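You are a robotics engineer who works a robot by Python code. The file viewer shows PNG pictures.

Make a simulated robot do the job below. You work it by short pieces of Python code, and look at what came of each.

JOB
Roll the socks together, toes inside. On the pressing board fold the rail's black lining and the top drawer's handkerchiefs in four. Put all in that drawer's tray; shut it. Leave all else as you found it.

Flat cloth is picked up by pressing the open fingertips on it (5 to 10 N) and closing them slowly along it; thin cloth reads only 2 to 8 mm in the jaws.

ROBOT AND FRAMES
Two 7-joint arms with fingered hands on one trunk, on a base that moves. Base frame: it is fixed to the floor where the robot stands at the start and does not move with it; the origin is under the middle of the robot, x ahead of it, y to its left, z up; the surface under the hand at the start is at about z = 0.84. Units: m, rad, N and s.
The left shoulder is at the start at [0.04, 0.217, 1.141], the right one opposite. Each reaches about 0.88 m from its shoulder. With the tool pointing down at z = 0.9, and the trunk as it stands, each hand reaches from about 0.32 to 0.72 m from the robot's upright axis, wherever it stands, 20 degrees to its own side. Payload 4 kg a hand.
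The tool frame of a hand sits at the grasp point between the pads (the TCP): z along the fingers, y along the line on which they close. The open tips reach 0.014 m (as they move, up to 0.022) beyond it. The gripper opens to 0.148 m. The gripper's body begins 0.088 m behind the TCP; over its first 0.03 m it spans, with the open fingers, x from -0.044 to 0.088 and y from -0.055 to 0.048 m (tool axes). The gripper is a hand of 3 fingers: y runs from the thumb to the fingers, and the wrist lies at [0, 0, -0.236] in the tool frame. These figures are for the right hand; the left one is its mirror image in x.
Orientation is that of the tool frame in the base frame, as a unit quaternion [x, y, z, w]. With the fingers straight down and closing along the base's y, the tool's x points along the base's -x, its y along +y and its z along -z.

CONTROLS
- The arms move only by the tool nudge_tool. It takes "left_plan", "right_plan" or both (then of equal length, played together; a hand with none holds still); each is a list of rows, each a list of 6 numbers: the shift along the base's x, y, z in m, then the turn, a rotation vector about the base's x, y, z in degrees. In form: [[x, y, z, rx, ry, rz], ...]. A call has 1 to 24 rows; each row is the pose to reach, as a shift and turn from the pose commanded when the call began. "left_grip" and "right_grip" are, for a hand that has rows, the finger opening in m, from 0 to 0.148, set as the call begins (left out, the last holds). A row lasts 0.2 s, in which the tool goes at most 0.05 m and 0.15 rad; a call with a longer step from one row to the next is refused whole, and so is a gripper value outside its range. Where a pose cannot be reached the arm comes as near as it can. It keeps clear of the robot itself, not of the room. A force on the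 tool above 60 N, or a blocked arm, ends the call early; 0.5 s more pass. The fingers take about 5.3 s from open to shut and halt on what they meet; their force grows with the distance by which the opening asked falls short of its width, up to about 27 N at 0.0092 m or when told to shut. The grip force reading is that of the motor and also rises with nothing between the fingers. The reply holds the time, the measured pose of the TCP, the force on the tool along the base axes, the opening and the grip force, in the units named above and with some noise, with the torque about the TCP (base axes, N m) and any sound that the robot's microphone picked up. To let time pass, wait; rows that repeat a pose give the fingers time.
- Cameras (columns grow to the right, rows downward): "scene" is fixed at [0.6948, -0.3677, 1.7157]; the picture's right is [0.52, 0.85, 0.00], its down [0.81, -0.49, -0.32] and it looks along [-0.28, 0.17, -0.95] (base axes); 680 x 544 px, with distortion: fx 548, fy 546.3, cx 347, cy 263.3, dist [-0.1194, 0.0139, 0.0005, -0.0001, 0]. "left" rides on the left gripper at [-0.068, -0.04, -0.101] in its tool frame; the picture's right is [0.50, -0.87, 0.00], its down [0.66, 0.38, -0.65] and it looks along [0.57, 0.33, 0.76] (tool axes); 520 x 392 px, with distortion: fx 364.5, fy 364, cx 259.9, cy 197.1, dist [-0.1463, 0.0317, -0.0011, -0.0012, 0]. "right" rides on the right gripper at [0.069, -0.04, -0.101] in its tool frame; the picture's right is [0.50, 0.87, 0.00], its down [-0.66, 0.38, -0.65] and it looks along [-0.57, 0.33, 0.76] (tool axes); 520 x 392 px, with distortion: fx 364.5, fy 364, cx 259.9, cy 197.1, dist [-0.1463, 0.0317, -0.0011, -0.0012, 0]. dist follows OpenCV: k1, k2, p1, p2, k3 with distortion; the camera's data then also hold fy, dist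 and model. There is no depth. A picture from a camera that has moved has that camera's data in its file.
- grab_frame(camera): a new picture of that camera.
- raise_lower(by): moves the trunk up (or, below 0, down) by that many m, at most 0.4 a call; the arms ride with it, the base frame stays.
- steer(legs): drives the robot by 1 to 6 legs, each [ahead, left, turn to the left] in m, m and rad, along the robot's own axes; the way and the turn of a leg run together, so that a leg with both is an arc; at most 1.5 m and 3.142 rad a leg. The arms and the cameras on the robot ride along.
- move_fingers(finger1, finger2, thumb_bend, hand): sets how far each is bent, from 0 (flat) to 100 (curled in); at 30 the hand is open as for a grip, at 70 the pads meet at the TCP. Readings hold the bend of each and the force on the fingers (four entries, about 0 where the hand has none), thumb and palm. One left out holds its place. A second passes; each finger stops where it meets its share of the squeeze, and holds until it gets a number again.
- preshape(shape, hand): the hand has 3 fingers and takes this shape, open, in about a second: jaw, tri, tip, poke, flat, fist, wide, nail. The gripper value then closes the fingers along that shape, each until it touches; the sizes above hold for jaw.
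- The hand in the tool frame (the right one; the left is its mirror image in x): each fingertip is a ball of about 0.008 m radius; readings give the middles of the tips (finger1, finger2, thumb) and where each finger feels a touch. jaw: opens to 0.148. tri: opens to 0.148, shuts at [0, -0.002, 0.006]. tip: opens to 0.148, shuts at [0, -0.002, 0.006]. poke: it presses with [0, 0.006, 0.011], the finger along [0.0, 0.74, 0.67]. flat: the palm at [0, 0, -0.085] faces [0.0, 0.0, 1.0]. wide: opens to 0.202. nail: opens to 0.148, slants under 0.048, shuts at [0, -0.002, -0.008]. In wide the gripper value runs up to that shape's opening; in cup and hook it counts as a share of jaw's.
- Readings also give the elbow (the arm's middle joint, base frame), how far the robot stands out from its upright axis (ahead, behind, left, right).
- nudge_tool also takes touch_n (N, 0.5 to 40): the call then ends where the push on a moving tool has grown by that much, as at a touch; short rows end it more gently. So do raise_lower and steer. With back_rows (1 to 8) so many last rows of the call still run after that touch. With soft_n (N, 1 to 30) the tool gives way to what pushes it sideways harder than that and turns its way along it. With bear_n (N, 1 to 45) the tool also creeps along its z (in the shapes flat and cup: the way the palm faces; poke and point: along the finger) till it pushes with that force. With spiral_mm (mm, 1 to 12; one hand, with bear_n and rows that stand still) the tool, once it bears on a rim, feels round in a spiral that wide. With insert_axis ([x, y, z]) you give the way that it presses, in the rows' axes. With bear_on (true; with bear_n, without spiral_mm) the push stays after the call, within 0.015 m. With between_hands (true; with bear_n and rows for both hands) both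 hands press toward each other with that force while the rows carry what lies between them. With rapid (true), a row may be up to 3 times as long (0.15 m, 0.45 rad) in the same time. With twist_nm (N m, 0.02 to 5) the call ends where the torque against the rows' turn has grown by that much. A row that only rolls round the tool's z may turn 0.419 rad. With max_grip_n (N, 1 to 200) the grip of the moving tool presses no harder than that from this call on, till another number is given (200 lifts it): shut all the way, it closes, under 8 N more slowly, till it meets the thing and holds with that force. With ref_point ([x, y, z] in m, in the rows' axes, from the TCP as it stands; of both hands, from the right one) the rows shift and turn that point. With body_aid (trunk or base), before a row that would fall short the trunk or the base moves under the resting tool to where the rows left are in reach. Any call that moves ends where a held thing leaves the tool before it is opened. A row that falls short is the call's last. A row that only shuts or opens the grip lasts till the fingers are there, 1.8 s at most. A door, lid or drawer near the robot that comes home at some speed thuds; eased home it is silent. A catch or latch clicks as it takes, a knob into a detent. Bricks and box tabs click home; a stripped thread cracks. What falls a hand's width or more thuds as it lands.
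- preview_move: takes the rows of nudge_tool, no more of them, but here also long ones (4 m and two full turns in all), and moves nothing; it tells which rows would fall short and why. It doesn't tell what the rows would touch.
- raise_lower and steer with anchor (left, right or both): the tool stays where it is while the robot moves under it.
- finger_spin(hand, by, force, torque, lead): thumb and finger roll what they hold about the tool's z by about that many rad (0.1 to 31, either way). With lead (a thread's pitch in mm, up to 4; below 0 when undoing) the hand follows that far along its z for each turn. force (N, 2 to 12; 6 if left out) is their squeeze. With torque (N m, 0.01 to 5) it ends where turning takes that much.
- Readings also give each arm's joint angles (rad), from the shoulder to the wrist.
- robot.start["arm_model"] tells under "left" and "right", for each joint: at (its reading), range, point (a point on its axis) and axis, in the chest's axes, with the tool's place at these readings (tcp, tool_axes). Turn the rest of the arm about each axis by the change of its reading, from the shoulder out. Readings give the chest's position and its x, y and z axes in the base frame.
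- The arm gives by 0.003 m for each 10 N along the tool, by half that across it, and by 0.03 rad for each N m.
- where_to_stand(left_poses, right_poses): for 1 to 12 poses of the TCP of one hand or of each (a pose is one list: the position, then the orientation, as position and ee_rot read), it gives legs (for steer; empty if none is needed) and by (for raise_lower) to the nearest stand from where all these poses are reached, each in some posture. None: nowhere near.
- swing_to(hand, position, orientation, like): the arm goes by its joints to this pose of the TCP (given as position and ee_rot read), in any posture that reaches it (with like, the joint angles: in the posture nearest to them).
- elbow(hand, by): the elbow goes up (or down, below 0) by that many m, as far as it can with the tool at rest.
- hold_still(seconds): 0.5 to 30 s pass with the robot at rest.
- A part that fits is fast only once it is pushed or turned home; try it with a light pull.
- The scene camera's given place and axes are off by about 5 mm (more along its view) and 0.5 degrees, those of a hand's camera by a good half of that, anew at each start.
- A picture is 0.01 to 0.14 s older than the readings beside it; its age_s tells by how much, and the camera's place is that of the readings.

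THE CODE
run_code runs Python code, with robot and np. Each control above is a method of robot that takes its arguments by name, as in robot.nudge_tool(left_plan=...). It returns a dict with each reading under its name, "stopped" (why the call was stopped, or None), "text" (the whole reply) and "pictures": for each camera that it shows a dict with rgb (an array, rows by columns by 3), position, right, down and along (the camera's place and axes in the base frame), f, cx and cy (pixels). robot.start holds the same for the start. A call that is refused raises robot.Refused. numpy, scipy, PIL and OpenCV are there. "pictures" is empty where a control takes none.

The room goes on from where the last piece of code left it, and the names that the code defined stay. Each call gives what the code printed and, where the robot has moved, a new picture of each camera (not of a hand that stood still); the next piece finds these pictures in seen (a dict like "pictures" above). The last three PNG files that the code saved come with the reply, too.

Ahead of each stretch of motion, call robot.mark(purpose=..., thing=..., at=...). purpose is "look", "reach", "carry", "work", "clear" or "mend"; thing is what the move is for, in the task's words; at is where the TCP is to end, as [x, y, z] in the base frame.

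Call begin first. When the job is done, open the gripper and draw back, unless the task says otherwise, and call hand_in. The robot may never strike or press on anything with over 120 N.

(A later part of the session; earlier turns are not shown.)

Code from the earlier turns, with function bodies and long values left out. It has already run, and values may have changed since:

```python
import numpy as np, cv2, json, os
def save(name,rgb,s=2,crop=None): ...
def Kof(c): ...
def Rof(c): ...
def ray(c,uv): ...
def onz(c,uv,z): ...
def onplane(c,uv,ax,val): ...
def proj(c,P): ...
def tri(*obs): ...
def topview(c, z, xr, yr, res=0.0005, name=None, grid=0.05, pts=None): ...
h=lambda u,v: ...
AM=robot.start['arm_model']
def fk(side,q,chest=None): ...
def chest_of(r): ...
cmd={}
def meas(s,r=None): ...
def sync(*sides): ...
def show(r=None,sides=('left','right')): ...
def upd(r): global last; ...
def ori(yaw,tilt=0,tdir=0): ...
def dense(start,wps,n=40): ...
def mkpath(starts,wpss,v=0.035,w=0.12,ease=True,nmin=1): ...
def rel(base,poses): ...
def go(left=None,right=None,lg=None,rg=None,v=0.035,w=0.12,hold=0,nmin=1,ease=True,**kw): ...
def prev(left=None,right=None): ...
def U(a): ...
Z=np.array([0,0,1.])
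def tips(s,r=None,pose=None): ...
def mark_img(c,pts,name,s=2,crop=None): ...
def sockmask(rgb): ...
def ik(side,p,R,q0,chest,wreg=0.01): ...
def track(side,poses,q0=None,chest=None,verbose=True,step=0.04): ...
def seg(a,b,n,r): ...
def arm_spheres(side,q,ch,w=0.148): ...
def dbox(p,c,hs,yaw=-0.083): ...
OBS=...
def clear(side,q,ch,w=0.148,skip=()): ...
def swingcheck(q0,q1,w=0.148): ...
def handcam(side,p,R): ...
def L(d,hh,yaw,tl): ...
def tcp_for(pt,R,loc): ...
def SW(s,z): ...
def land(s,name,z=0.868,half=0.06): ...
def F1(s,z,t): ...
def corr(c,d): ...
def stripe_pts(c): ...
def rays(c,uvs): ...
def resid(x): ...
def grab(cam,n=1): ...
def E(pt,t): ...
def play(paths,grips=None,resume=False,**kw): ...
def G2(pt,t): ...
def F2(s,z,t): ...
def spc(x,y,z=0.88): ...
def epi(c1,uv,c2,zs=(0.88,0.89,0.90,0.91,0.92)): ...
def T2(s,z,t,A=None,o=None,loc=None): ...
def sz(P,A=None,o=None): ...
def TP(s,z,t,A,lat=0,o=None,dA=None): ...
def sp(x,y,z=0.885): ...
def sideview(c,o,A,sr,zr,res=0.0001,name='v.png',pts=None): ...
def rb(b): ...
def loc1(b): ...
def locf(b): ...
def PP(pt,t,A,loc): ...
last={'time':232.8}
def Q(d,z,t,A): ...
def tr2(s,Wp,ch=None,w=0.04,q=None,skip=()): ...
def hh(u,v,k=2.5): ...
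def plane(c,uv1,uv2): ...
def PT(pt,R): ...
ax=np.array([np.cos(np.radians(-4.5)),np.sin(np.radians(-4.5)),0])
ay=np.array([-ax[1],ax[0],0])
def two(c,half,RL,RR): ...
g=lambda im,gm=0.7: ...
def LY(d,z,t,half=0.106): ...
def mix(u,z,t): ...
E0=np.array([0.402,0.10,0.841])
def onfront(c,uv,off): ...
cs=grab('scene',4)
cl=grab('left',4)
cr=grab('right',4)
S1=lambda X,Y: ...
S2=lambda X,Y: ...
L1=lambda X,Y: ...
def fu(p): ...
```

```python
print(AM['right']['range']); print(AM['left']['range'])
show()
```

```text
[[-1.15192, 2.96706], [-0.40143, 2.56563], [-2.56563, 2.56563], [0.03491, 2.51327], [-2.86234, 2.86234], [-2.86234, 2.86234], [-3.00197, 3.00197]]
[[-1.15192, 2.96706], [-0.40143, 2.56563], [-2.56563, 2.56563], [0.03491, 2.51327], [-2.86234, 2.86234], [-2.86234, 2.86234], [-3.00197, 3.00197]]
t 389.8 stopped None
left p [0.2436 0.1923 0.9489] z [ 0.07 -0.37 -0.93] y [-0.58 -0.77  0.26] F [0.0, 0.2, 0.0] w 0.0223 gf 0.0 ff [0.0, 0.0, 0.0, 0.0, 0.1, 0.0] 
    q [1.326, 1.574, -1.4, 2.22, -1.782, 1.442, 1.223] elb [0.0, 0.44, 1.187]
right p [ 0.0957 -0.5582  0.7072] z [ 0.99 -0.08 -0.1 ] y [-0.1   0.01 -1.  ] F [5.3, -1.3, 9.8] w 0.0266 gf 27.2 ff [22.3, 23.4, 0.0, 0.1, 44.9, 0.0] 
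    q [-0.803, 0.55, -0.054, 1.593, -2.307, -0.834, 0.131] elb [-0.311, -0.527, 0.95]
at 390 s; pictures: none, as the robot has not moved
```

```python
def FP(u,v,z): return np.array([E0[0],E0[1],0])+ax*u+ay*v+Z*z
def fbox(u0,u1,v0,v1,z0,z1): return (list(FP((u0+u1)/2,(v0+v1)/2,(z0+z1)/2)),[abs(u1-u0)/2,abs(v1-v0)/2,abs(z1-z0)/2])
def dbox(p,c,hs,yaw=-0.0785):
    d=p-np.array(c); q=np.array([d@ax,d@ay,d[2]]); d=np.abs(q)-np.array(hs); return np.linalg.norm(np.maximum(d,0))+min(d.max(),0)
def set_drawer(o):
    s=0.245-o
    OBS['top']=fbox(0,0.46,-0.897,0,0.815,0.841)
    OBS['body']=fbox(0.02,0.46,-0.89,-0.01,0,0.60)
    OBS['board']=fbox(0.016,0.352,-0.48,-0.021,0.841,0.861)
    OBS['panel']=fbox(-0.242+s,-0.225+s,-0.885,-0.016,0.595,0.814)
    OBS['dfront']=fbox(-0.225+s,-0.213+s,-0.855,-0.046,0.61,0.728)
    OBS['dleft']=fbox(-0.225+s,0.02,-0.058,-0.046,0.61,0.758)
    OBS['dright']=fbox(-0.225+s,0.02,-0.855,-0.843,0.61,0.758)
    OBS['dfloor']=fbox(-0.225+s,0.02,-0.855,-0.046,0.61,0.627)
    OBS['trayL']=fbox(-0.203+s,0.09+s,-0.640,-0.632,0.627,0.707)
    OBS['trayR']=fbox(-0.203+s,0.09+s,-0.835,-0.827,0.627,0.707)
    OBS['trayF']=fbox(-0.203+s,-0.195+s,-0.835,-0.632,0.627,0.707)
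    OBS['trayB']=fbox(0.082+s,0.09+s,-0.835,-0.632,0.627,0.707)
set_drawer(0.30)
sync('right'); p0,R0=cmd['right']
q=tr2('right',[(p0-ax*0.055,R0),(p0-ax*0.095,R0)],w=0.06,skip=('panel','dfront'))
prev(right=[(p0-ax*0.055,R0),(p0-ax*0.095,R0)])
robot.mark(purpose='work',thing='top drawer',at=list(map(float,p0-ax*0.055)))
try:
    r=go(right=[(p0-ax*0.055,R0)],v=0.008,soft_n=8,touch_n=12)
except robot.Refused as e:
    print('refused',e)
    r=go(right=[(p0-ax*0.055,R0)],v=0.008,touch_n=12)
show(sides=('right',)); print([l for l in r['text'].split('\n') if 'sound' in l or 'heard' in l])
```

```text
[ 0.04 -0.55  0.71] err 0.000 0.0 q [-0.9   0.54 -0.05  1.55 -2.31 -0.98  0.21] elb [-0.34 -0.52  0.97] wr [-0.19 -0.54  0.73]
       [('trayF', 0.038), ('trayL', 0.038), ('dfloor', 0.056)]
[ 0.   -0.55  0.71] err 0.000 0.0 q [-0.96  0.52 -0.05  1.51 -2.31 -1.1   0.28] elb [-0.35 -0.51  0.98] wr [-0.23 -0.53  0.73]
       [('bench', 0.043), ('trayF', 0.078), ('trayL', 0.078)]
every row is in reach
right fingertips at the last pose, as now bent (base frame): [[-0.002, -0.56, 0.695], [0.0, -0.538, 0.694], [-0.001, -0.55, 0.716]]
STOP: stopped in row 8 (right hand): the force on the tool changed by as much as was asked; the commanded pose now lies on the row's line, as far along as the tool got
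t 392.4 stopped stopped in row 8 (right hand): the force on the tool changed by as much as was asked; the commanded pose now lies on the row's line, as far along as the tool got
right p [ 0.0582 -0.5554  0.7076] z [ 0.99 -0.08 -0.09] y [-0.09  0.01 -1.  ] F [2.7, 1.0, 1.2] w 0.027 gf 26.7 ff [24.8, 26.4, 0.1, 0.0, 39.2, 0.0] 
    q [-0.869, 0.546, -0.061, 1.567, -2.295, -0.953, 0.182] elb [-0.328, -0.524, 0.964]
[]
at 392 s; pictures: scene, right
```

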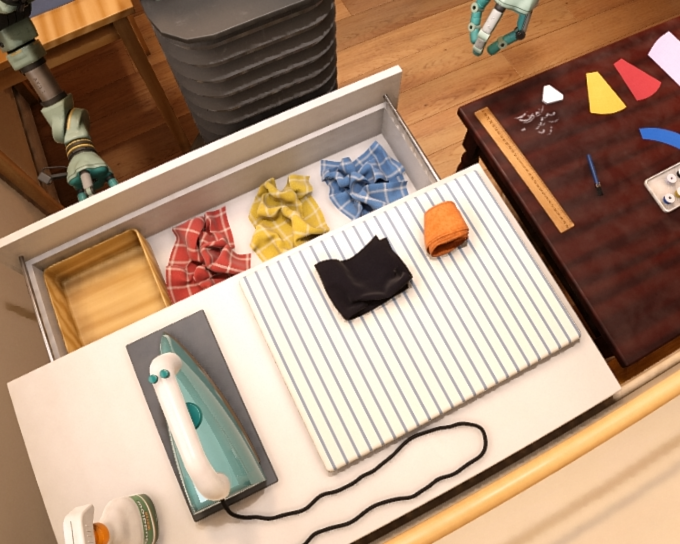

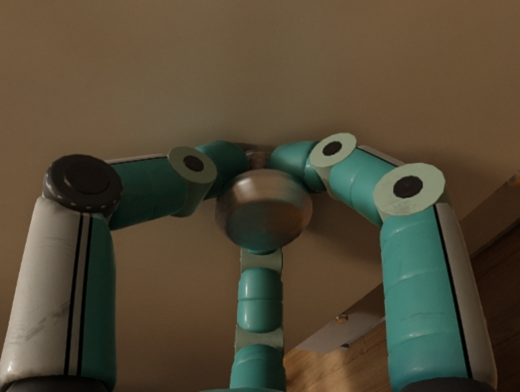

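```python
set_drawer(0.283)
cs=grab('scene',6); cl=grab('left',6)
topview(cs,0.632,(0.08,0.40),(-0.48,0.08),0.0004,'t.png',grid=0.05)
topview(cs,0.866,(0.36,0.60),(-0.34,0.04),0.0003,'b.png',grid=0.02)
save('l.png',g(cl['rgb'],1.0),4,crop=(70,0,380,300))
```

```text
at 392 s; pictures: t.png, b.png, l.png
```

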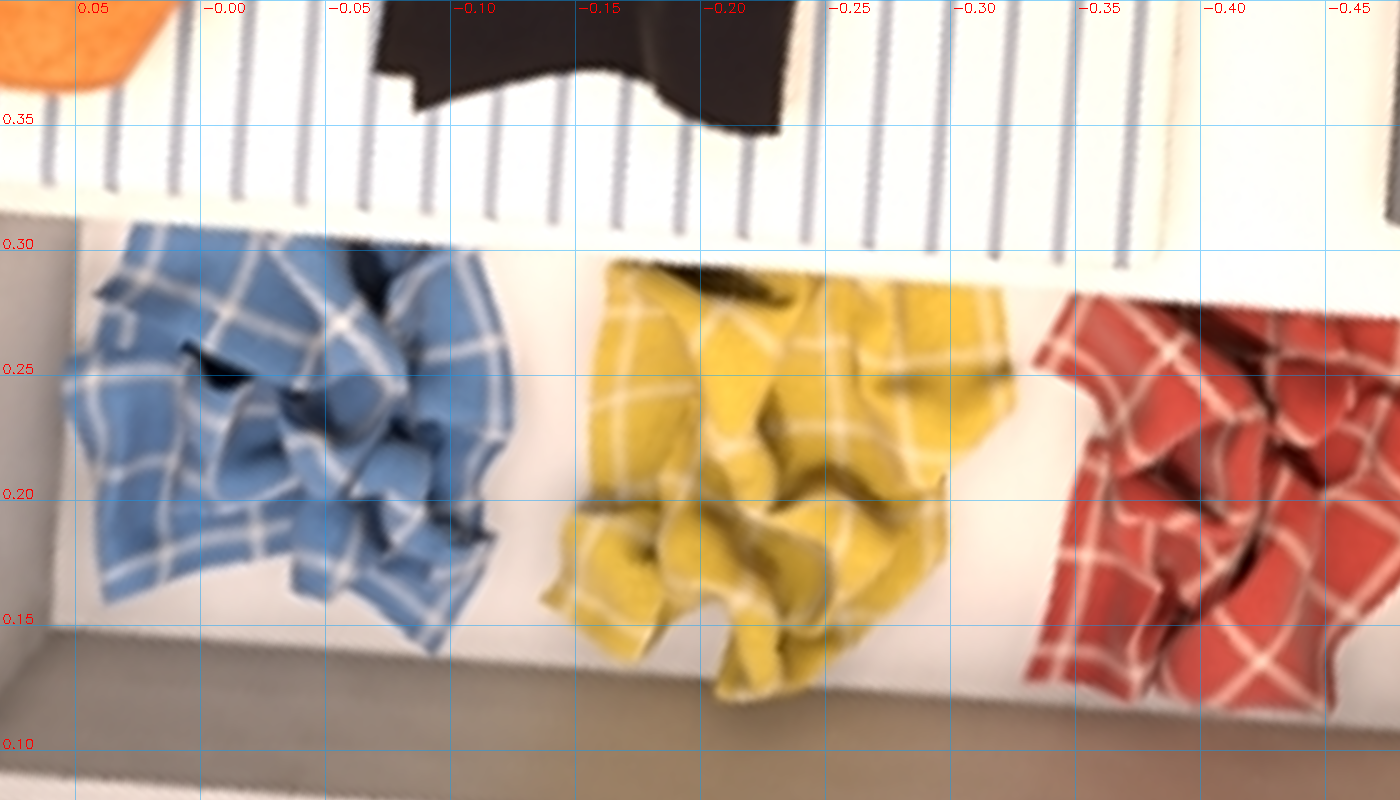

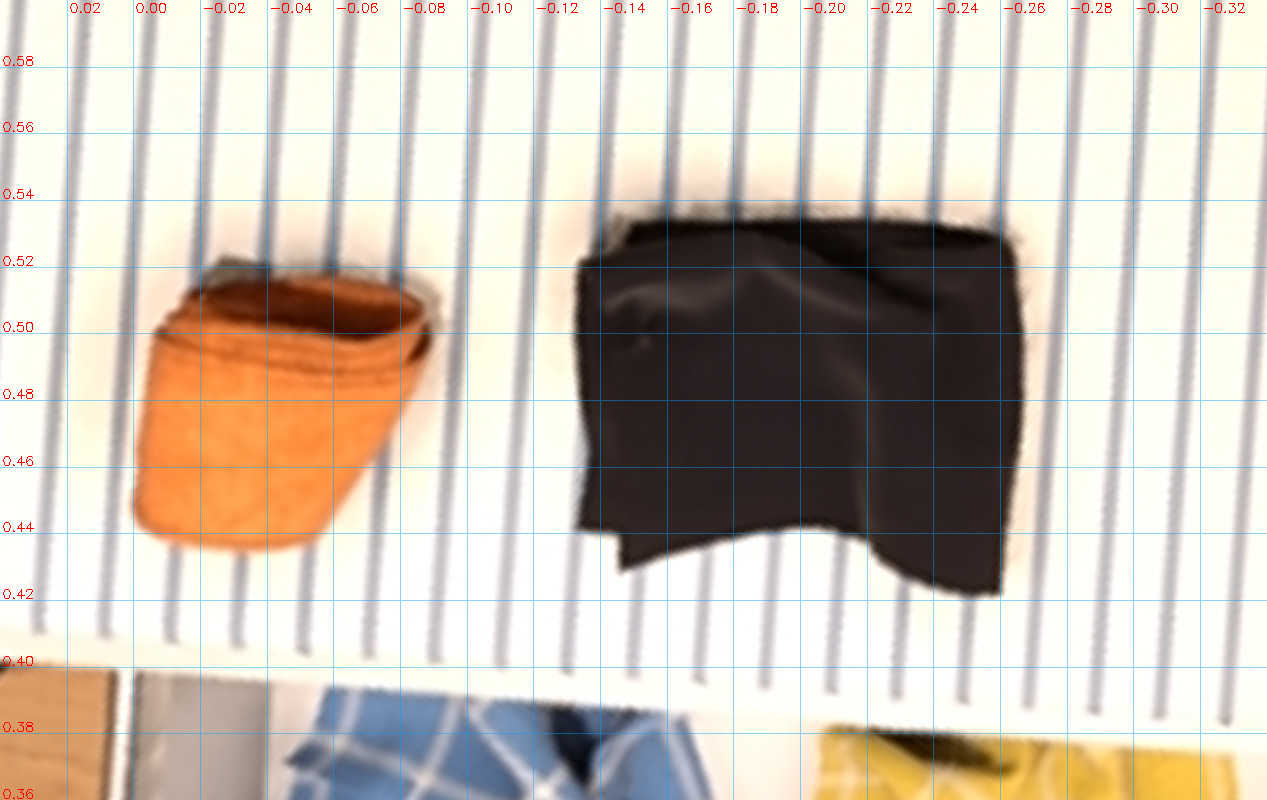

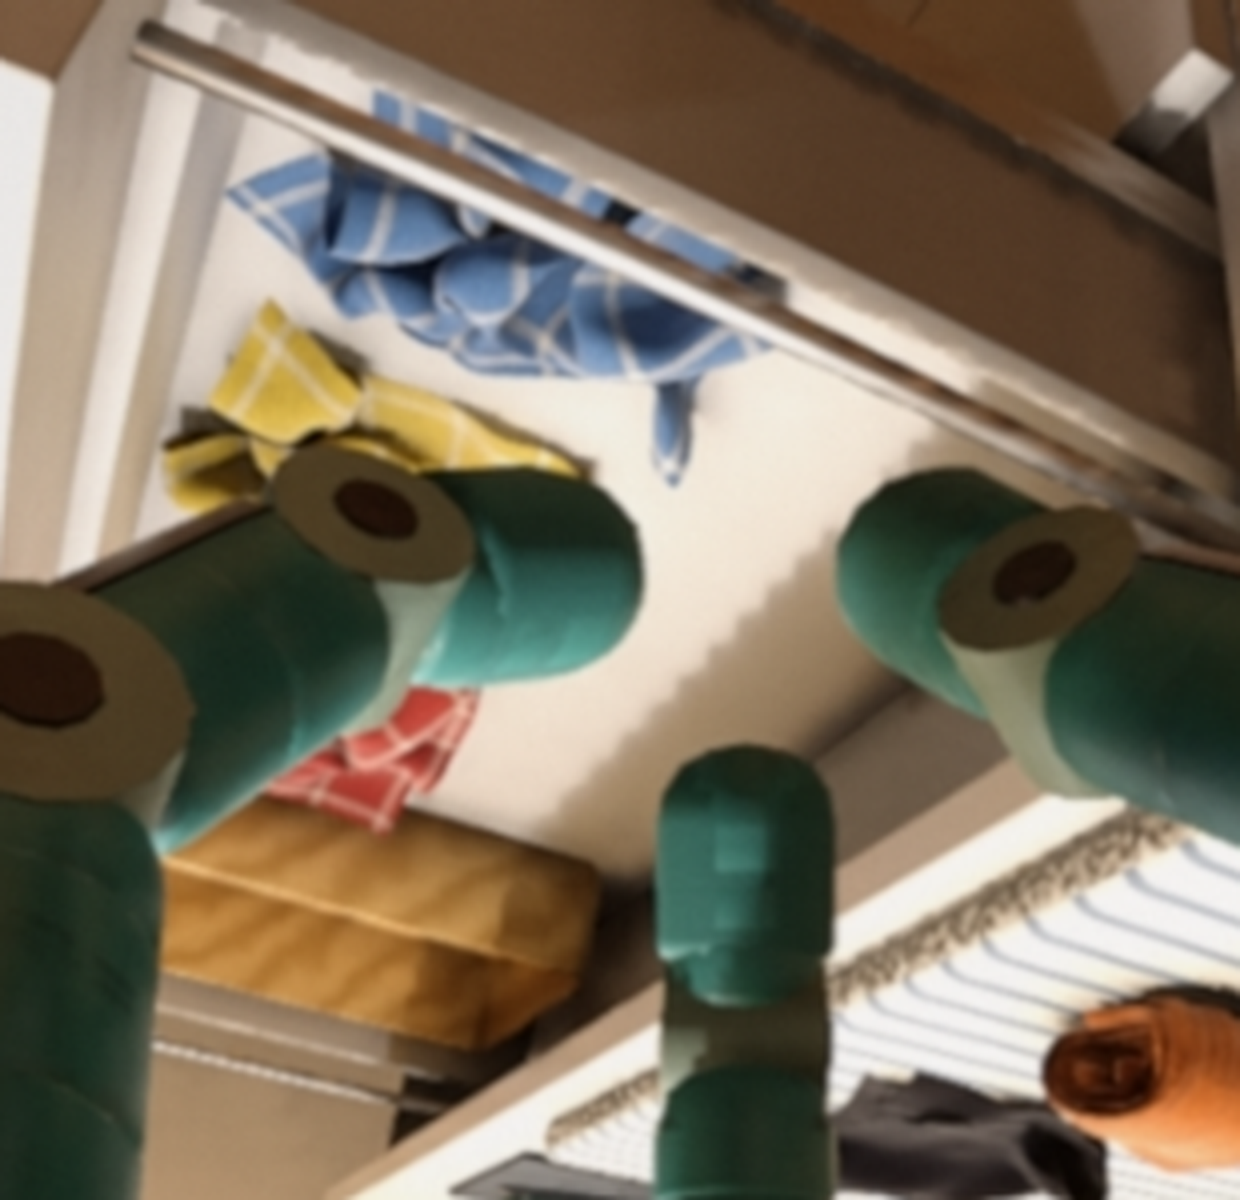

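```python
L2=lambda X,Y:(70+X/4-0.5,Y/4-0.5)
print('tray back',fu(onz(cl,L2(600,875),0.628)),fu(onz(cl,L2(578,975),0.707)),fu(onz(cl,L2(500,1045),0.707)))
topview(cs,0.707,(0.04,0.36),(-0.80,-0.44),0.0004,'t.png',grid=0.05,pts=[FP(u,v,0.707) for u in (-0.241,-0.1) for v in (-0.632,-0.835)])
sync('right'); p0,R0=cmd['right']
RP=ori(-92,6,-92); PP=np.array([0.480,-0.269,0.875])
W=[(p0-ax*0.042,R0),(p0-ax*0.045+Z*0.10,ori(-184.5,70,175.5)),(np.array([0.08,-0.52,0.90]),ori(-180,45,180)),(np.array([0.28,-0.40,0.96]),ori(-140,18,-160)),(PP+[-0.02,-0.005,0.07],ori(-96,7,-100)),(PP+Z*0.04,RP)]
q=tr2('right',W,w=0.05)
prev(right=W)
q1=tr2('right',[(PP,RP),(PP+Z*0.19,RP)],w=0.0,q=q,skip=('board','top'))
for yaw,td in ((-184.5,165),(-4.5,175.5)):
    print('yaw',yaw)
    tr2('right',[(np.array([0.30,-0.45,1.05]),ori((yaw-92)/2,8,180)),(FP(-0.10,-0.745,0.90),ori(yaw,20,td)),(FP(-0.025,-0.745,0.775),ori(yaw,38,td)),(FP(-0.09,-0.745,0.645),ori(yaw,25,td))],w=0.0,q=q1)
```

```text
tray back [ 0.08   -0.6547  0.628 ] [ 0.0693 -0.6351  0.707 ] [ 0.0808 -0.8162  0.707 ]
[ 0.02 -0.55  0.71] err 0.000 0.0 q [-0.93  0.53 -0.06  1.53 -2.3  -1.06  0.25] elb [-0.35 -0.52  0.98] wr [-0.22 -0.53  0.73]
       [('panel', 0.035), ('bench', 0.05), ('dfront', 0.054)]
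[ 0.01 -0.55  0.81] err 0.027 6.6 q [-1.13  0.31  0.35  2.06 -2.84 -0.34  0.34] elb [-0.4  -0.45  1.02] wr [-0.19 -0.52  0.85]
       [('panel', 0.013), ('dfront', 0.057), ('trayF', 0.087)]
[ 0.08 -0.52  0.9 ] err 0.029 9.5 q [-0.83  0.35  0.97  2.49 -2.22  1.4  -0.76] elb [-0.34 -0.48  0.95] wr [-0.1  -0.58  1.04]
       [('panel', 0.042), ('bench', 0.091), ('dfront', 0.128)]
[ 0.28 -0.4   0.96] err 0.000 0.0 q [ 0.85  0.86 -0.64  2.34 -2.84  2.42 -0.57] elb [ 0.09 -0.63  1.04] wr [ 0.21 -0.42  1.18]
       [('iron', 0.113), ('board', 0.118), ('top', 0.124)]
[ 0.46 -0.27  0.94] err 0.000 0.0 q [ 1.3   0.32 -1.07  1.28 -2.66  2.21 -1.47] elb [ 0.24 -0.47  1.11] wr [ 0.46 -0.3   1.18]
       [('board', 0.067), ('top', 0.087), ('iron', 0.163)]
[ 0.48 -0.27  0.92] err 0.000 0.0 q [ 1.29  0.24 -1.1   1.11 -2.66  2.13 -1.59] elb [ 0.25 -0.44  1.1 ] wr [ 0.48 -0.29  1.15]
       [('board', 0.037), ('top', 0.057), ('handle', 0.157)]
right hand would fall short: row 3, 4, 5, 6 (row 3: joint 4 at its end (1 is at the shoulder); short by 0.054 m and 0.192 rad; another posture of the arm reaches the last pose; with body_aid the robot looks for a place from which the rows are in reach)
right fingertips at the last pose, as now bent (base frame): [[0.489, -0.277, 0.911], [0.467, -0.277, 0.911], [0.48, -0.257, 0.914]]
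[ 0.48 -0.27  0.88] err 0.000 0.0 q [ 1.22  0.23 -1.09  1.08 -2.68  2.06 -1.58] elb [ 0.24 -0.44  1.08] wr [ 0.48 -0.29  1.11]
       [('handle', 0.143), ('iron', 0.143), ('panel', 0.221)]
[ 0.48 -0.27  1.06] err 0.000 0.0 q [ 1.59  0.24 -1.17  1.04 -2.57  2.36 -1.7 ] elb [ 0.26 -0.44  1.21] wr [ 0.48 -0.29  1.3 ]
       [('rail', 0.192), ('handle', 0.223), ('iron', 0.233)]
yaw -184.5
[ 0.3  -0.45  1.05] err 0.000 0.0 q [ 1.31  0.91 -0.87  2.07 -2.74  2.68 -0.88] elb [ 0.12 -0.64  1.15] wr [ 0.27 -0.45  1.28]
       [('iron', 0.148), ('handle', 0.166), ('wall', 0.174)]
[ 0.24 -0.63  0.9 ] err 0.000 0.0 q [ 0.04  1.06  0.17  2.11 -2.84  2.1  -0.34] elb [-0.09 -0.68  1.02] wr [ 0.17 -0.61  1.12]
       [('top', 0.097), ('iron', 0.118), ('wall', 0.126)]
[ 0.32 -0.64  0.78] err 0.001 0.6 q [ 0.1   1.16 -0.49  1.86 -2.84  1.02  0.41] elb [-0.08 -0.68  1.03] wr [ 0.18 -0.61  0.96]
       [('top', 0.0), ('dright', 0.061), ('iron', 0.065)]
[ 0.25 -0.64  0.64] err 0.000 0.0 q [ 0.06  1.03 -0.6   1.62 -2.76  0.93  0.31] elb [-0.08 -0.66  0.99] wr [ 0.16 -0.61  0.86]
       [('dfloor', 0.001), ('panel', 0.002), ('dright', 0.017)]
yaw -4.5
[ 0.3  -0.45  1.05] err 0.000 0.0 q [ 1.51  0.98 -1.16  2.07 -2.39  2.31 -2.16] elb [ 0.11 -0.66  1.19] wr [ 0.27 -0.45  1.28]
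       [('iron', 0.147), ('wall', 0.159), ('handle', 0.161)]
[ 0.24 -0.63  0.9 ] err 0.000 0.0 q [ 1.07  1.56 -1.31  2.08 -2.23  1.26 -2.9 ] elb [-0.09 -0.72  1.18] wr [ 0.16 -0.63  1.12]
       [('wall', 0.083), ('top', 0.1), ('iron', 0.126)]
[ 0.32 -0.64  0.78] err 0.000 0.0 q [ 0.74  1.35 -1.37  1.81 -2.74  0.62 -2.27] elb [-0.05 -0.71  1.11] wr [ 0.17 -0.63  0.96]
       [('top', 0.018), ('iron', 0.067), ('dright', 0.072)]
[ 0.25 -0.64  0.64] err 0.000 0.0 q [ 0.63  1.2  -1.49  1.58 -2.65  0.54 -2.32] elb [-0.03 -0.69  1.06] wr [ 0.15 -0.63  0.86]
       [('dfloor', 0.0), ('panel', 0.001), ('trayL', 0.019)]
at 392 s; pictures: scene, t.png
```

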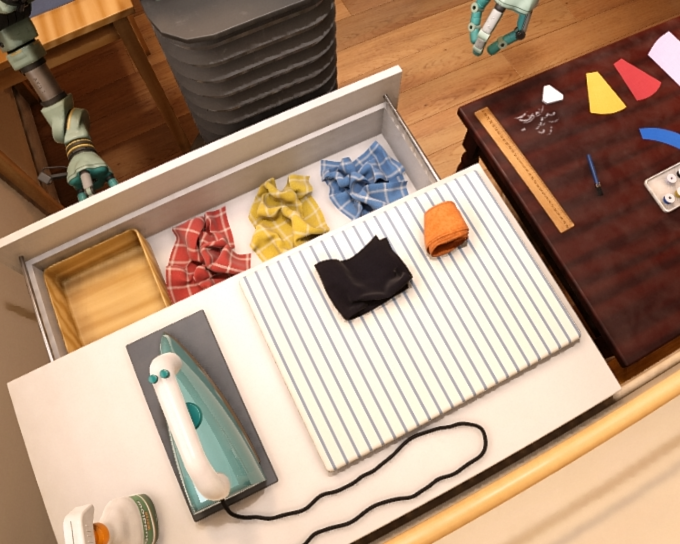

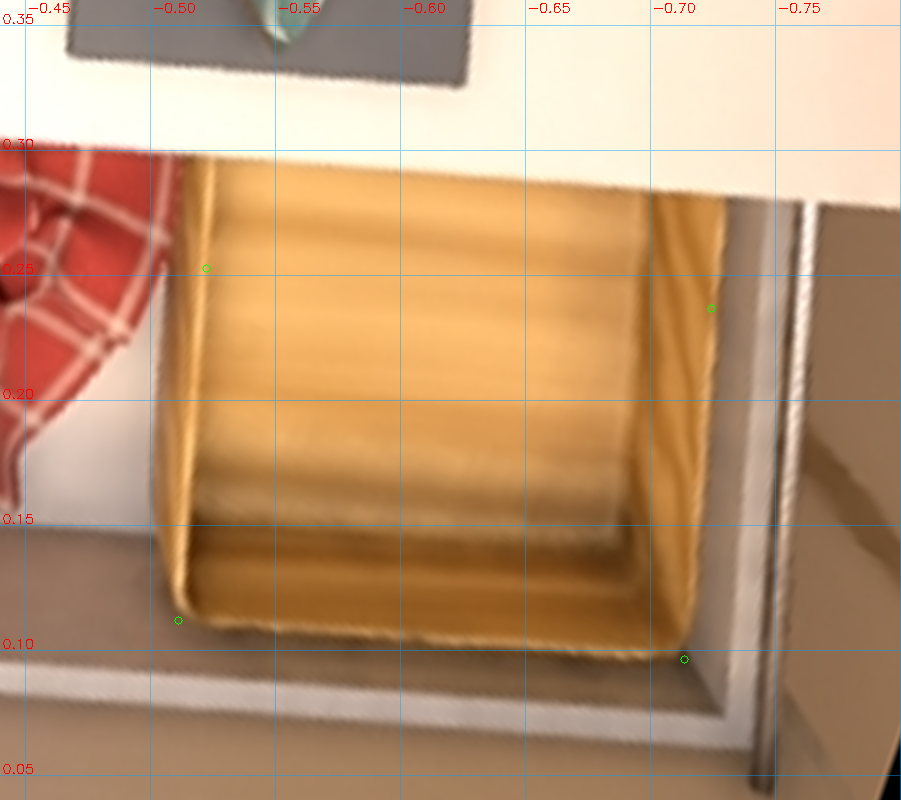

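```python
OBS['trayB']=fbox(0.063,0.071,-0.835,-0.632,0.627,0.707)
for k in ('trayL','trayR'):
    v=(-0.640,-0.632) if k=='trayL' else (-0.837,-0.829); OBS[k]=fbox(-0.241,0.071,*v,0.627,0.707)
def dpath(s,W,n=24):
    P=mkpath(cmd,{s:W},0.04,0.14,False)[s]
    idx=np.unique(np.round(np.linspace(0,len(P)-1,min(n,len(P)))).astype(int)); return [P[i] for i in idx]
for W in ([(p0-ax*0.042,R0),(p0-ax*0.048+Z*0.10,ori(-184.5,84,175.5)),(np.array([0.06,-0.57,0.885]),ori(-184.5,82,178)),(np.array([0.22,-0.52,0.91]),ori(-170,62,-165)),(np.array([0.37,-0.38,0.945]),ori(-130,30,-150)),(PP+[-0.02,-0.008,0.07],ori(-98,9,-110)),(PP+Z*0.04,RP)],
          [(p0-ax*0.042,R0),(p0-ax*0.048+Z*0.10,ori(-184.5,84,175.5)),(np.array([0.06,-0.56,0.885]),ori(-170,82,-175)),(np.array([0.22,-0.50,0.91]),ori(-140,62,-155)),(np.array([0.37,-0.37,0.945]),ori(-110,32,-140)),(PP+[-0.02,-0.008,0.07],ori(-95,9,-110)),(PP+Z*0.04,RP)]):
    q=tr2('right',W,w=0.05); prev(right=dpath('right',W)); print()
```

```text
[ 0.02 -0.55  0.71] err 0.000 0.0 q [-0.93  0.53 -0.06  1.53 -2.3  -1.06  0.25] elb [-0.35 -0.52  0.98] wr [-0.22 -0.53  0.73]
       [('panel', 0.035), ('bench', 0.05), ('dfront', 0.054)]
[ 0.01 -0.55  0.81] err 0.004 1.2 q [-1.13  0.3   0.36  1.91 -2.84 -0.74  0.56] elb [-0.41 -0.45  1.02] wr [-0.22 -0.53  0.83]
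       [('panel', 0.043), ('bench', 0.065), ('dfront', 0.083)]
[ 0.06 -0.57  0.88] err 0.015 4.8 q [-1.13  0.38  0.47  2.16 -2.84 -0.42  0.56] elb [-0.4  -0.48  1.02] wr [-0.16 -0.55  0.89]
       [('panel', 0.035), ('dfront', 0.122), ('bench', 0.137)]
[ 0.22 -0.52  0.91] err 0.000 0.0 q [-0.97  1.1   0.47  2.39 -2.75  0.44  0.53] elb [-0.24 -0.67  1.08] wr [ 0.02 -0.57  1.02]
       [('panel', 0.104), ('wall', 0.117), ('top', 0.127)]
[ 0.37 -0.38  0.94] err 0.000 0.0 q [ 0.93  0.88 -0.84  2.11 -2.57  1.75 -0.48] elb [ 0.09 -0.64  1.06] wr [ 0.27 -0.44  1.15]
       [('iron', 0.052), ('board', 0.067), ('top', 0.08)]
[ 0.46 -0.28  0.94] err 0.000 0.0 q [ 1.38  0.39 -1.25  1.33 -2.39  1.98 -1.26] elb [ 0.24 -0.49  1.13] wr [ 0.45 -0.31  1.18]
       [('board', 0.066), ('top', 0.086), ('iron', 0.158)]
[ 0.48 -0.27  0.92] err 0.000 0.0 q [ 1.38  0.28 -1.32  1.11 -2.38  1.94 -1.45] elb [ 0.25 -0.45  1.13] wr [ 0.48 -0.29  1.15]
       [('board', 0.037), ('top', 0.057), ('iron', 0.162)]
every row is in reach
right fingertips at the last pose, as now bent (base frame): [[0.489, -0.277, 0.911], [0.467, -0.277, 0.911], [0.48, -0.257, 0.914]]

[ 0.02 -0.55  0.71] err 0.000 0.0 q [-0.93  0.53 -0.06  1.53 -2.3  -1.06  0.25] elb [-0.35 -0.52  0.98] wr [-0.22 -0.53  0.73]
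       [('panel', 0.035), ('bench', 0.05), ('dfront', 0.054)]
[ 0.01 -0.55  0.81] err 0.004 1.2 q [-1.13  0.3   0.36  1.91 -2.84 -0.74  0.56] elb [-0.41 -0.45  1.02] wr [-0.22 -0.53  0.83]
       [('panel', 0.043), ('bench', 0.065), ('dfront', 0.083)]
[ 0.06 -0.56  0.88] err 0.020 6.6 q [-1.13  0.47  0.43  2.07 -2.84 -0.59  0.53] elb [-0.39 -0.51  1.03] wr [-0.16 -0.57  0.88]
       [('panel', 0.03), ('dfront', 0.115), ('bench', 0.137)]
[ 0.22 -0.5   0.91] err 0.000 0.0 q [-1.11  1.23  0.53  2.34 -2.52  0.23  0.06] elb [-0.21 -0.69  1.12] wr [ 0.03 -0.59  1.02]
       [('panel', 0.095), ('wall', 0.098), ('top', 0.122)]
[ 0.37 -0.37  0.94] err 0.000 0.0 q [-0.89  2.55  0.33  2.07 -2.17  0.17  0.43] elb [ 0.14 -0.57  1.36] wr [ 0.27 -0.45  1.14]
       [('iron', 0.06), ('board', 0.065), ('top', 0.078)]
[ 0.46 -0.28  0.94] err 0.061 14.1 q [-1.13  2.55  0.87  1.75 -1.45  0.82 -0.83] elb [ 0.18 -0.56  1.31] wr [ 0.36 -0.39  1.19]
       [('board', 0.084), ('top', 0.104), ('iron', 0.13)]
[ 0.48 -0.27  0.92] err 0.090 19.0 q [-1.13  2.55  0.82  1.76 -1.43  0.74 -0.87] elb [ 0.18 -0.56  1.31] wr [ 0.36 -0.39  1.17]
       [('board', 0.07), ('top', 0.09), ('iron', 0.115)]
every row is in reach
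right fingertips at the last pose, as now bent (base frame): [[0.489, -0.277, 0.911], [0.467, -0.277, 0.911], [0.48, -0.257, 0.914]]
at 392 s; pictures: scene
```

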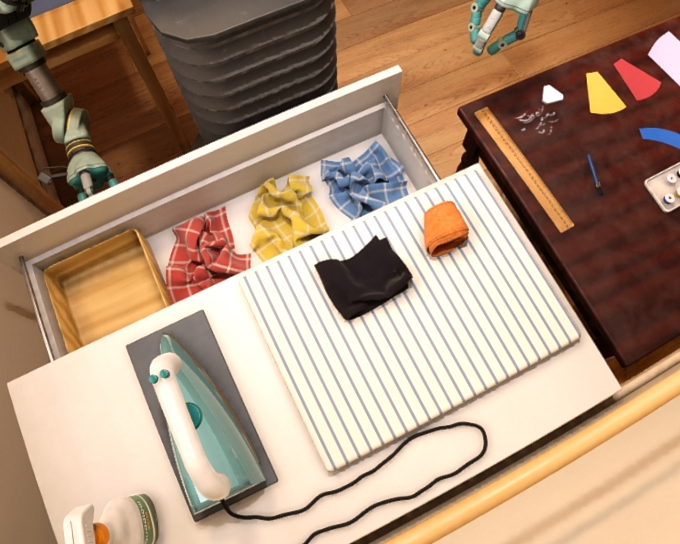

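```python
robot.mark(purpose='clear',thing='top drawer',at=list(map(float,p0-ax*0.042)))
go(right=[(p0,R0)],rg=0.056)
show(sides=('right',))
W=[(p0-ax*0.044,R0),(p0-ax*0.05+Z*0.10,ori(-184.5,84,175.5)),(np.array([0.06,-0.57,0.895]),ori(-184.5,82,178)),(np.array([0.22,-0.52,0.92]),ori(-170,62,-165)),(np.array([0.37,-0.38,0.95]),ori(-130,30,-150)),(PP+[-0.02,-0.008,0.07],ori(-98,9,-110)),(PP+Z*0.04,RP)]
P=mkpath(cmd,{'right':W},0.032,0.12,True)['right']; print(len(P))
k=int(np.argmin([np.linalg.norm(p-W[3][0]) for p,R in P]))+1
r=play({'right':P[:k]}); show(sides=('right',))
if not r['stopped']:
    robot.mark(purpose='reach',thing='black lining',at=list(map(float,PP+Z*0.04)))
    r=play({'right':P[k:]},{'right':0.036}); show(sides=('right',))
cr=land('right','h.png',z=0.868,half=0.07)
save('r.png',g(cr['rgb'],0.55),2)
```

```text
t 394.1 stopped None
right p [ 0.0546 -0.5561  0.7068] z [ 0.99 -0.08 -0.09] y [-0.09  0.01 -1.  ] F [-4.6, -0.1, 3.4] w 0.067 gf 0.0 ff [0.0, 0.1, 0.1, 0.0, 5.0, 0.0] 
    q [-0.876, 0.546, -0.061, 1.566, -2.293, -0.956, 0.185] elb [-0.329, -0.524, 0.965]
29
t 400.0 stopped None
right p [ 0.2184 -0.5214  0.9188] z [ 0.85  0.23 -0.47] y [-0.48 -0.03 -0.88] F [0.5, -0.4, 3.6] w 0.0547 gf 0.1 ff [0.0, 0.0, 0.0, 0.0, 0.0, 0.0] 
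    q [-0.408, 1.866, -0.707, 2.429, -0.813, -0.906, -0.454] elb [-0.066, -0.712, 1.26]
t 406.1 stopped None
right p [ 0.4796 -0.2682  0.9137] z [-0.   0.1 -1. ] y [-0.04 -0.99 -0.1 ] F [-0.6, -1.3, 0.8] w 0.0353 gf 0.0 ff [0.0, 0.1, 0.0, 0.0, 0.0, 0.0] 
    q [1.075, 0.072, -0.55, 1.162, 1.873, -2.74, -2.986] elb [0.239, -0.391, 1.039]
at 406 s; pictures: scene, right, h.png, r.png
```

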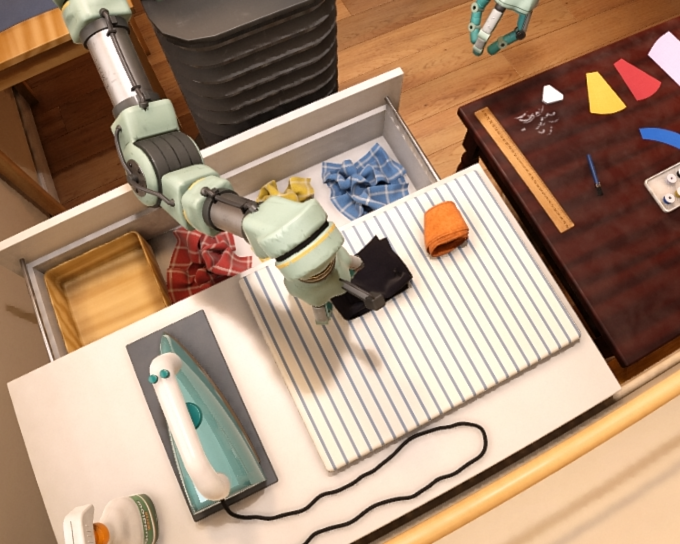

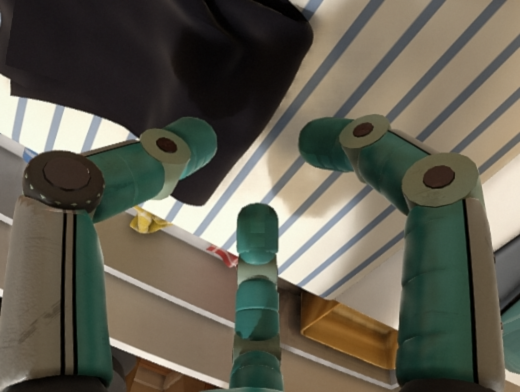

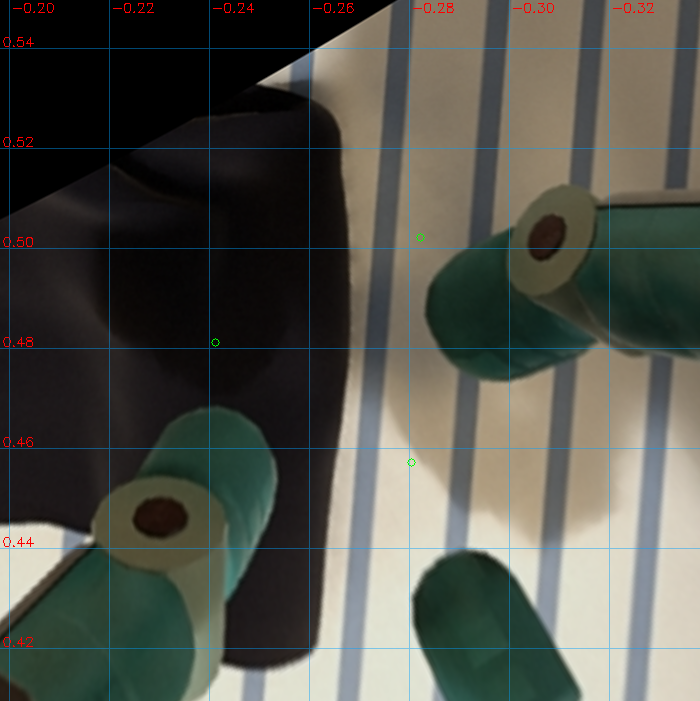

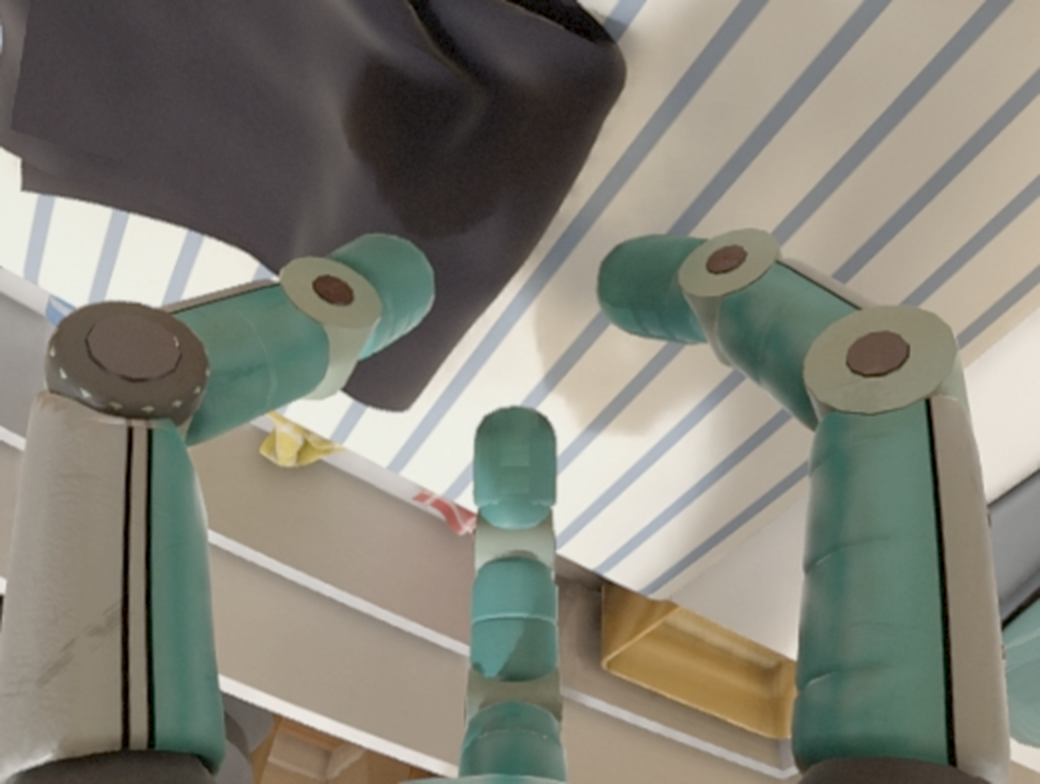

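```python
cs=grab('scene',4)
print('panel now',fu(onz(cs,(401,68),0.814)))
A=[(PP,RP),(PP+Z*0.10,ori(-100,6,-110)),(PP+[-0.03,-0.03,0.20],ori(-115,8,-150)),(np.array([0.32,-0.47,1.07]),ori(-155,10,180)),(FP(-0.10,-0.725,0.96),ori(-184.5,12,175.5)),(FP(-0.07,-0.725,0.775),ori(-184.5,14,175.5)),(FP(-0.185,-0.725,0.648),ori(-184.5,2,175.5))]
q=tr2('right',A,w=0.0,skip=('board','dfloor')); prev(right=dpath('right',A))
print(last['text'][last['text'].find('right joints allow'):][:80])
Lp=[(np.array([0.45,-0.36,0.89]),ori(-272,t,-100)) for t in (18,38)]+[(np.array([0.54,-0.36,0.99]),ori(-272,30,-130))]
q=tr2('right',Lp,w=0.0,skip=('board','dfloor'))
```

```text
panel now [-0.2696 -0.0153  0.814 ]
[ 0.48 -0.27  0.88] err 0.014 2.2 q [ 0.96 -0.   -0.39  1.19  1.74 -2.84 -2.98] elb [ 0.22 -0.36  1.  ] wr [ 0.47 -0.29  1.12]
       [('top', 0.026), ('iron', 0.141), ('panel', 0.146)]
[ 0.48 -0.27  0.98] err 0.000 0.0 q [ 1.2   0.13 -0.65  1.19  2.1  -2.8  -2.69] elb [ 0.25 -0.41  1.08] wr [ 0.47 -0.29  1.21]
       [('top', 0.118), ('iron', 0.146), ('handle', 0.169)]
[ 0.45 -0.3   1.08] err 0.000 0.0 q [ 1.45  0.36 -0.94  1.43  2.41 -2.65 -2.3 ] elb [ 0.25 -0.48  1.17] wr [ 0.42 -0.32  1.31]
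       [('handle', 0.196), ('iron', 0.209), ('top', 0.218)]
[ 0.32 -0.47  1.07] err 0.000 0.0 q [ 1.47  0.98 -1.05  1.99  2.49 -2.42 -1.76] elb [ 0.11 -0.66  1.18] wr [ 0.28 -0.47  1.3 ]
       [('handle', 0.149), ('iron', 0.153), ('wall', 0.159)]
[ 0.25 -0.61  0.96] err 0.000 0.0 q [ 0.95  1.47 -0.9   2.06  1.98 -1.77 -2.02] elb [-0.06 -0.72  1.17] wr [ 0.2  -0.61  1.19]
       [('wall', 0.088), ('iron', 0.13), ('top', 0.137)]
[ 0.28 -0.62  0.78] err 0.000 0.0 q [ 0.63  1.28 -1.03  1.82  1.45 -1.25 -2.22] elb [-0.03 -0.7   1.09] wr [ 0.22 -0.61  1.  ]
       [('top', 0.025), ('iron', 0.079), ('dright', 0.081)]
[ 0.16 -0.61  0.65] err 0.000 0.0 q [ 0.4   1.22 -1.15  1.72  1.32 -1.08 -2.26] elb [-0.05 -0.69  1.06] wr [ 0.15 -0.61  0.88]
       [('panel', 0.014), ('trayF', 0.014), ('dfront', 0.024)]
right hand would fall short: row 1 (row 1: joint 6, 7 at its end (1 is at the shoulder); short by 0.02 m and 0.0 rad; another posture of the arm reaches the last pose; with body_aid the robot looks for a place from which the rows are in reach)
right fingertips at the last pose, as now bent (base frame): [[0.146, -0.63, 0.641], [0.149, -0.585, 0.641], [0.186, -0.61, 0.642]]
right joints allow a turn about the tool's z of: [6.283, 0.0]
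trunk travel left 
[ 0.45 -0.36  0.89] err 0.000 0.0 q [ 1.06  0.53 -0.86  1.36  1.96 -2.04 -0.3 ] elb [ 0.19 -0.54  1.05] wr [ 0.44 -0.43  1.11]
       [('top', 0.032), ('iron', 0.046), ('handle', 0.059)]
[ 0.45 -0.36  0.89] err 0.000 0.0 q [ 0.91  0.57 -0.63  1.3   2.06 -1.87 -0.59] elb [ 0.16 -0.55  1.01] wr [ 0.42 -0.5   1.08]
       [('handle', 0.004), ('iron', 0.019), ('top', 0.03)]
[ 0.54 -0.36  0.99] err 0.000 0.0 q [ 1.19  0.46 -0.7   1.21  1.8  -1.9  -0.5 ] elb [ 0.22 -0.52  1.09] wr [ 0.46 -0.45  1.19]
       [('handle', 0.075), ('iron', 0.093), ('top', 0.132)]
at 406 s; pictures: scene
```

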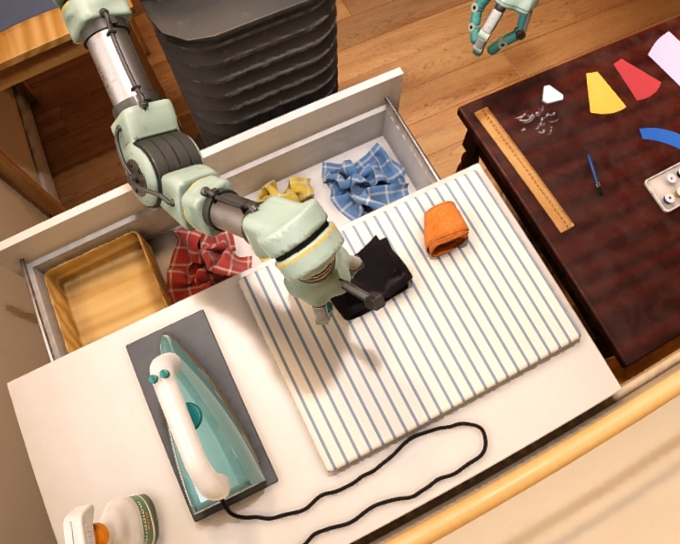

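```python
ok=None
for yaw in (-97,-100,-103,-106):
    R_=ori(yaw,6,-110); r=prev(right=[(PP+Z*0.02,R_),(PP,R_),(PP-Z*0.003,R_)])
    if 'every row' in r['text']: ok=yaw; break
print(ok)
if ok is not None:
    RP=ori(ok-1,6,-110); PP=np.array([0.479,-0.268,0.875])
    robot.mark(purpose='reach',thing='black lining',at=list(map(float,PP)))
    r=go(right=[(PP+Z*0.008,RP)],v=0.015)
    r=go(right=[(PP+Z*0.007,RP)],hold=3,bear_n=6)
    show(sides=('right',)); print(tips('right').round(4))
    cr=grab('right',3); save('r.png',g(cr['rgb'],0.55),2)
```

```text
right hand would fall short: row 2, 3 (row 2: joint 6, 7 at its end (1 is at the shoulder); short by 0.01 m and 0.0 rad; another posture of the arm reaches the last pose; with body_aid the robot looks for a place from which the rows are in reach)
right fingertips at the last pose, as now bent (base frame): [[0.501, -0.284, 0.864], [0.456, -0.278, 0.863], [0.483, -0.243, 0.868]]
right hand would fall short: row 2, 3 (row 2: joint 7 at its end (1 is at the shoulder); short by 0.004 m and 0.0 rad; another posture of the arm reaches the last pose; with body_aid the robot looks for a place from which the rows are in reach)
right fingertips at the last pose, as now bent (base frame): [[0.5, -0.285, 0.864], [0.456, -0.277, 0.864], [0.484, -0.243, 0.868]]
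every row is in reach
right fingertips at the last pose, as now bent (base frame): [[0.499, -0.286, 0.864], [0.455, -0.276, 0.864], [0.485, -0.243, 0.868]]
-103
t 408.3 stopped None
right p [ 0.4785 -0.2672  0.8783] z [ 0.03  0.09 -1.  ] y [-0.24 -0.97 -0.1 ] F [0.2, -1.4, 3.3] w 0.0356 gf 0.1 ff [0.2, 2.1, 0.0, 0.0, 0.1, 0.0] 
    q [1.011, 0.082, -0.572, 1.185, 1.684, -2.553, -2.941] elb [0.228, -0.393, 1.016]
[[ 0.4978 -0.2856  0.8718]
 [ 0.454  -0.2744  0.8708]
 [ 0.4858 -0.2413  0.875 ]]
at 408 s; pictures: scene, right, r.png
```

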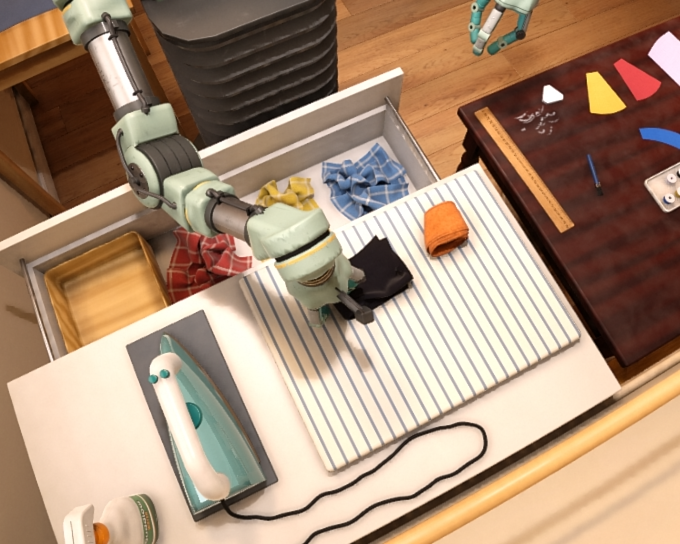

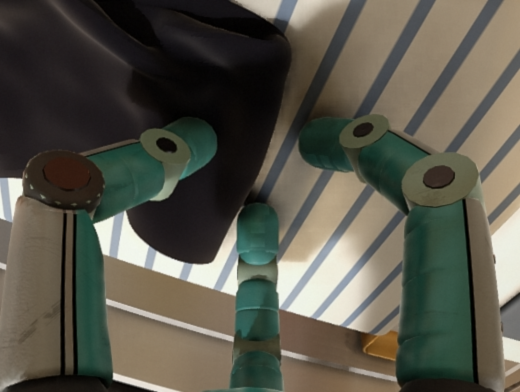

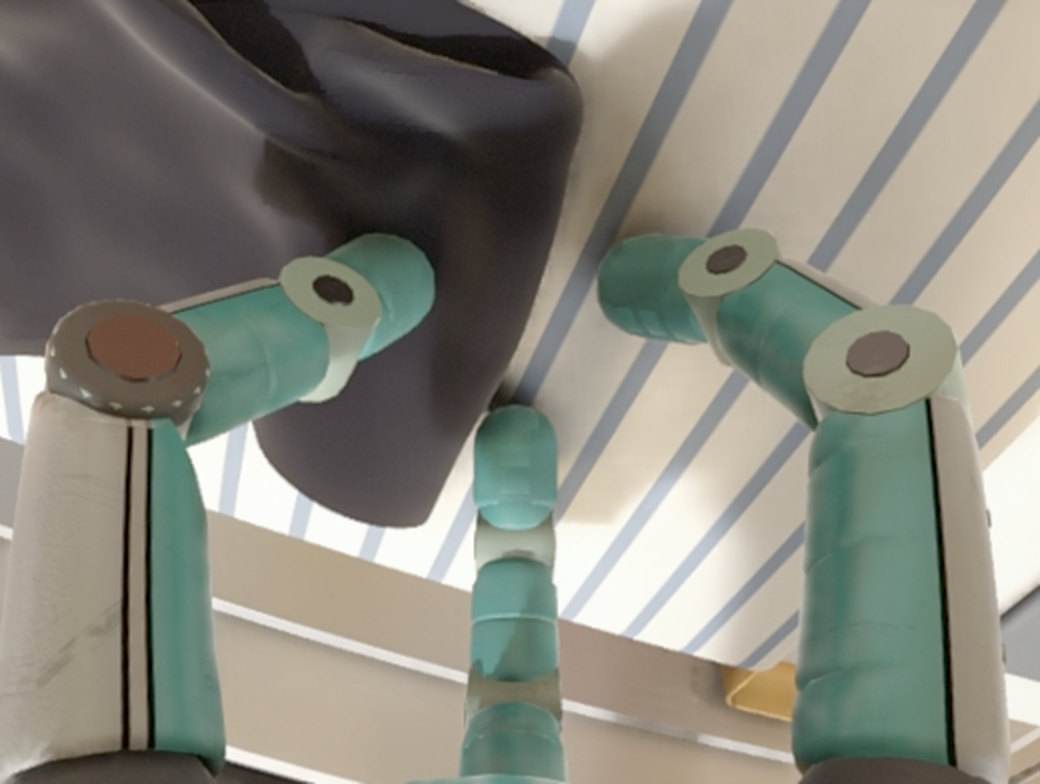

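```python
RP=ori(-105,2.5,-75)
r=prev(right=[(PP+Z*0.001,RP),(PP-Z*0.002,RP)])
if 'every row' not in r['text']:
    RP=ori(-108,2.5,-75); prev(right=[(PP+Z*0.001,RP),(PP-Z*0.002,RP)])
robot.mark(purpose='reach',thing='black lining',at=list(map(float,PP)))
r=go(right=[(np.array([0.479,-0.2675,0.8775]),RP)],w=0.05,hold=3,bear_n=6)
show(sides=('right',)); print(tips('right').round(4))
r=go(right=[cmd['right']],rg=0,hold=4,bear_n=6,max_grip_n=12)
show(sides=('right',)); print(tips('right').round(4))
cr=grab('right',3); save('r.png',g(cr['rgb'],0.55),2)
```

```text
every row is in reach
right fingertips at the last pose, as now bent (base frame): [[0.498, -0.286, 0.865], [0.454, -0.275, 0.865], [0.486, -0.243, 0.867]]
t 409.6 stopped None
right p [ 0.4793 -0.267   0.8779] z [ 0.    0.05 -1.  ] y [-0.25 -0.97 -0.05] F [-0.4, -0.8, 6.8] w 0.0353 gf 0.1 ff [3.4, 0.6, 0.0, 0.0, 0.0, 0.1] 
    q [1.04, 0.061, -0.6, 1.126, 1.688, -2.578, -2.915] elb [0.233, -0.386, 1.025]
[[ 0.4973 -0.2849  0.8715]
 [ 0.4535 -0.2739  0.8723]
 [ 0.4867 -0.2413  0.8732]]
t 412.6 stopped None
right p [ 0.4797 -0.2673  0.8779] z [ 0.    0.05 -1.  ] y [-0.26 -0.97 -0.05] F [-1.6, -0.5, 6.2] w 0.0029 gf 11.8 ff [0.0, 0.0, 0.1, 0.0, 0.1, 0.1] 
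    q [1.04, 0.061, -0.6, 1.122, 1.686, -2.576, -2.918] elb [0.233, -0.386, 1.025]
[[ 0.4838 -0.2694  0.8715]
 [ 0.4746 -0.2684  0.872 ]
 [ 0.4829 -0.2535  0.8739]]
at 413 s; pictures: scene, right, r.png
```

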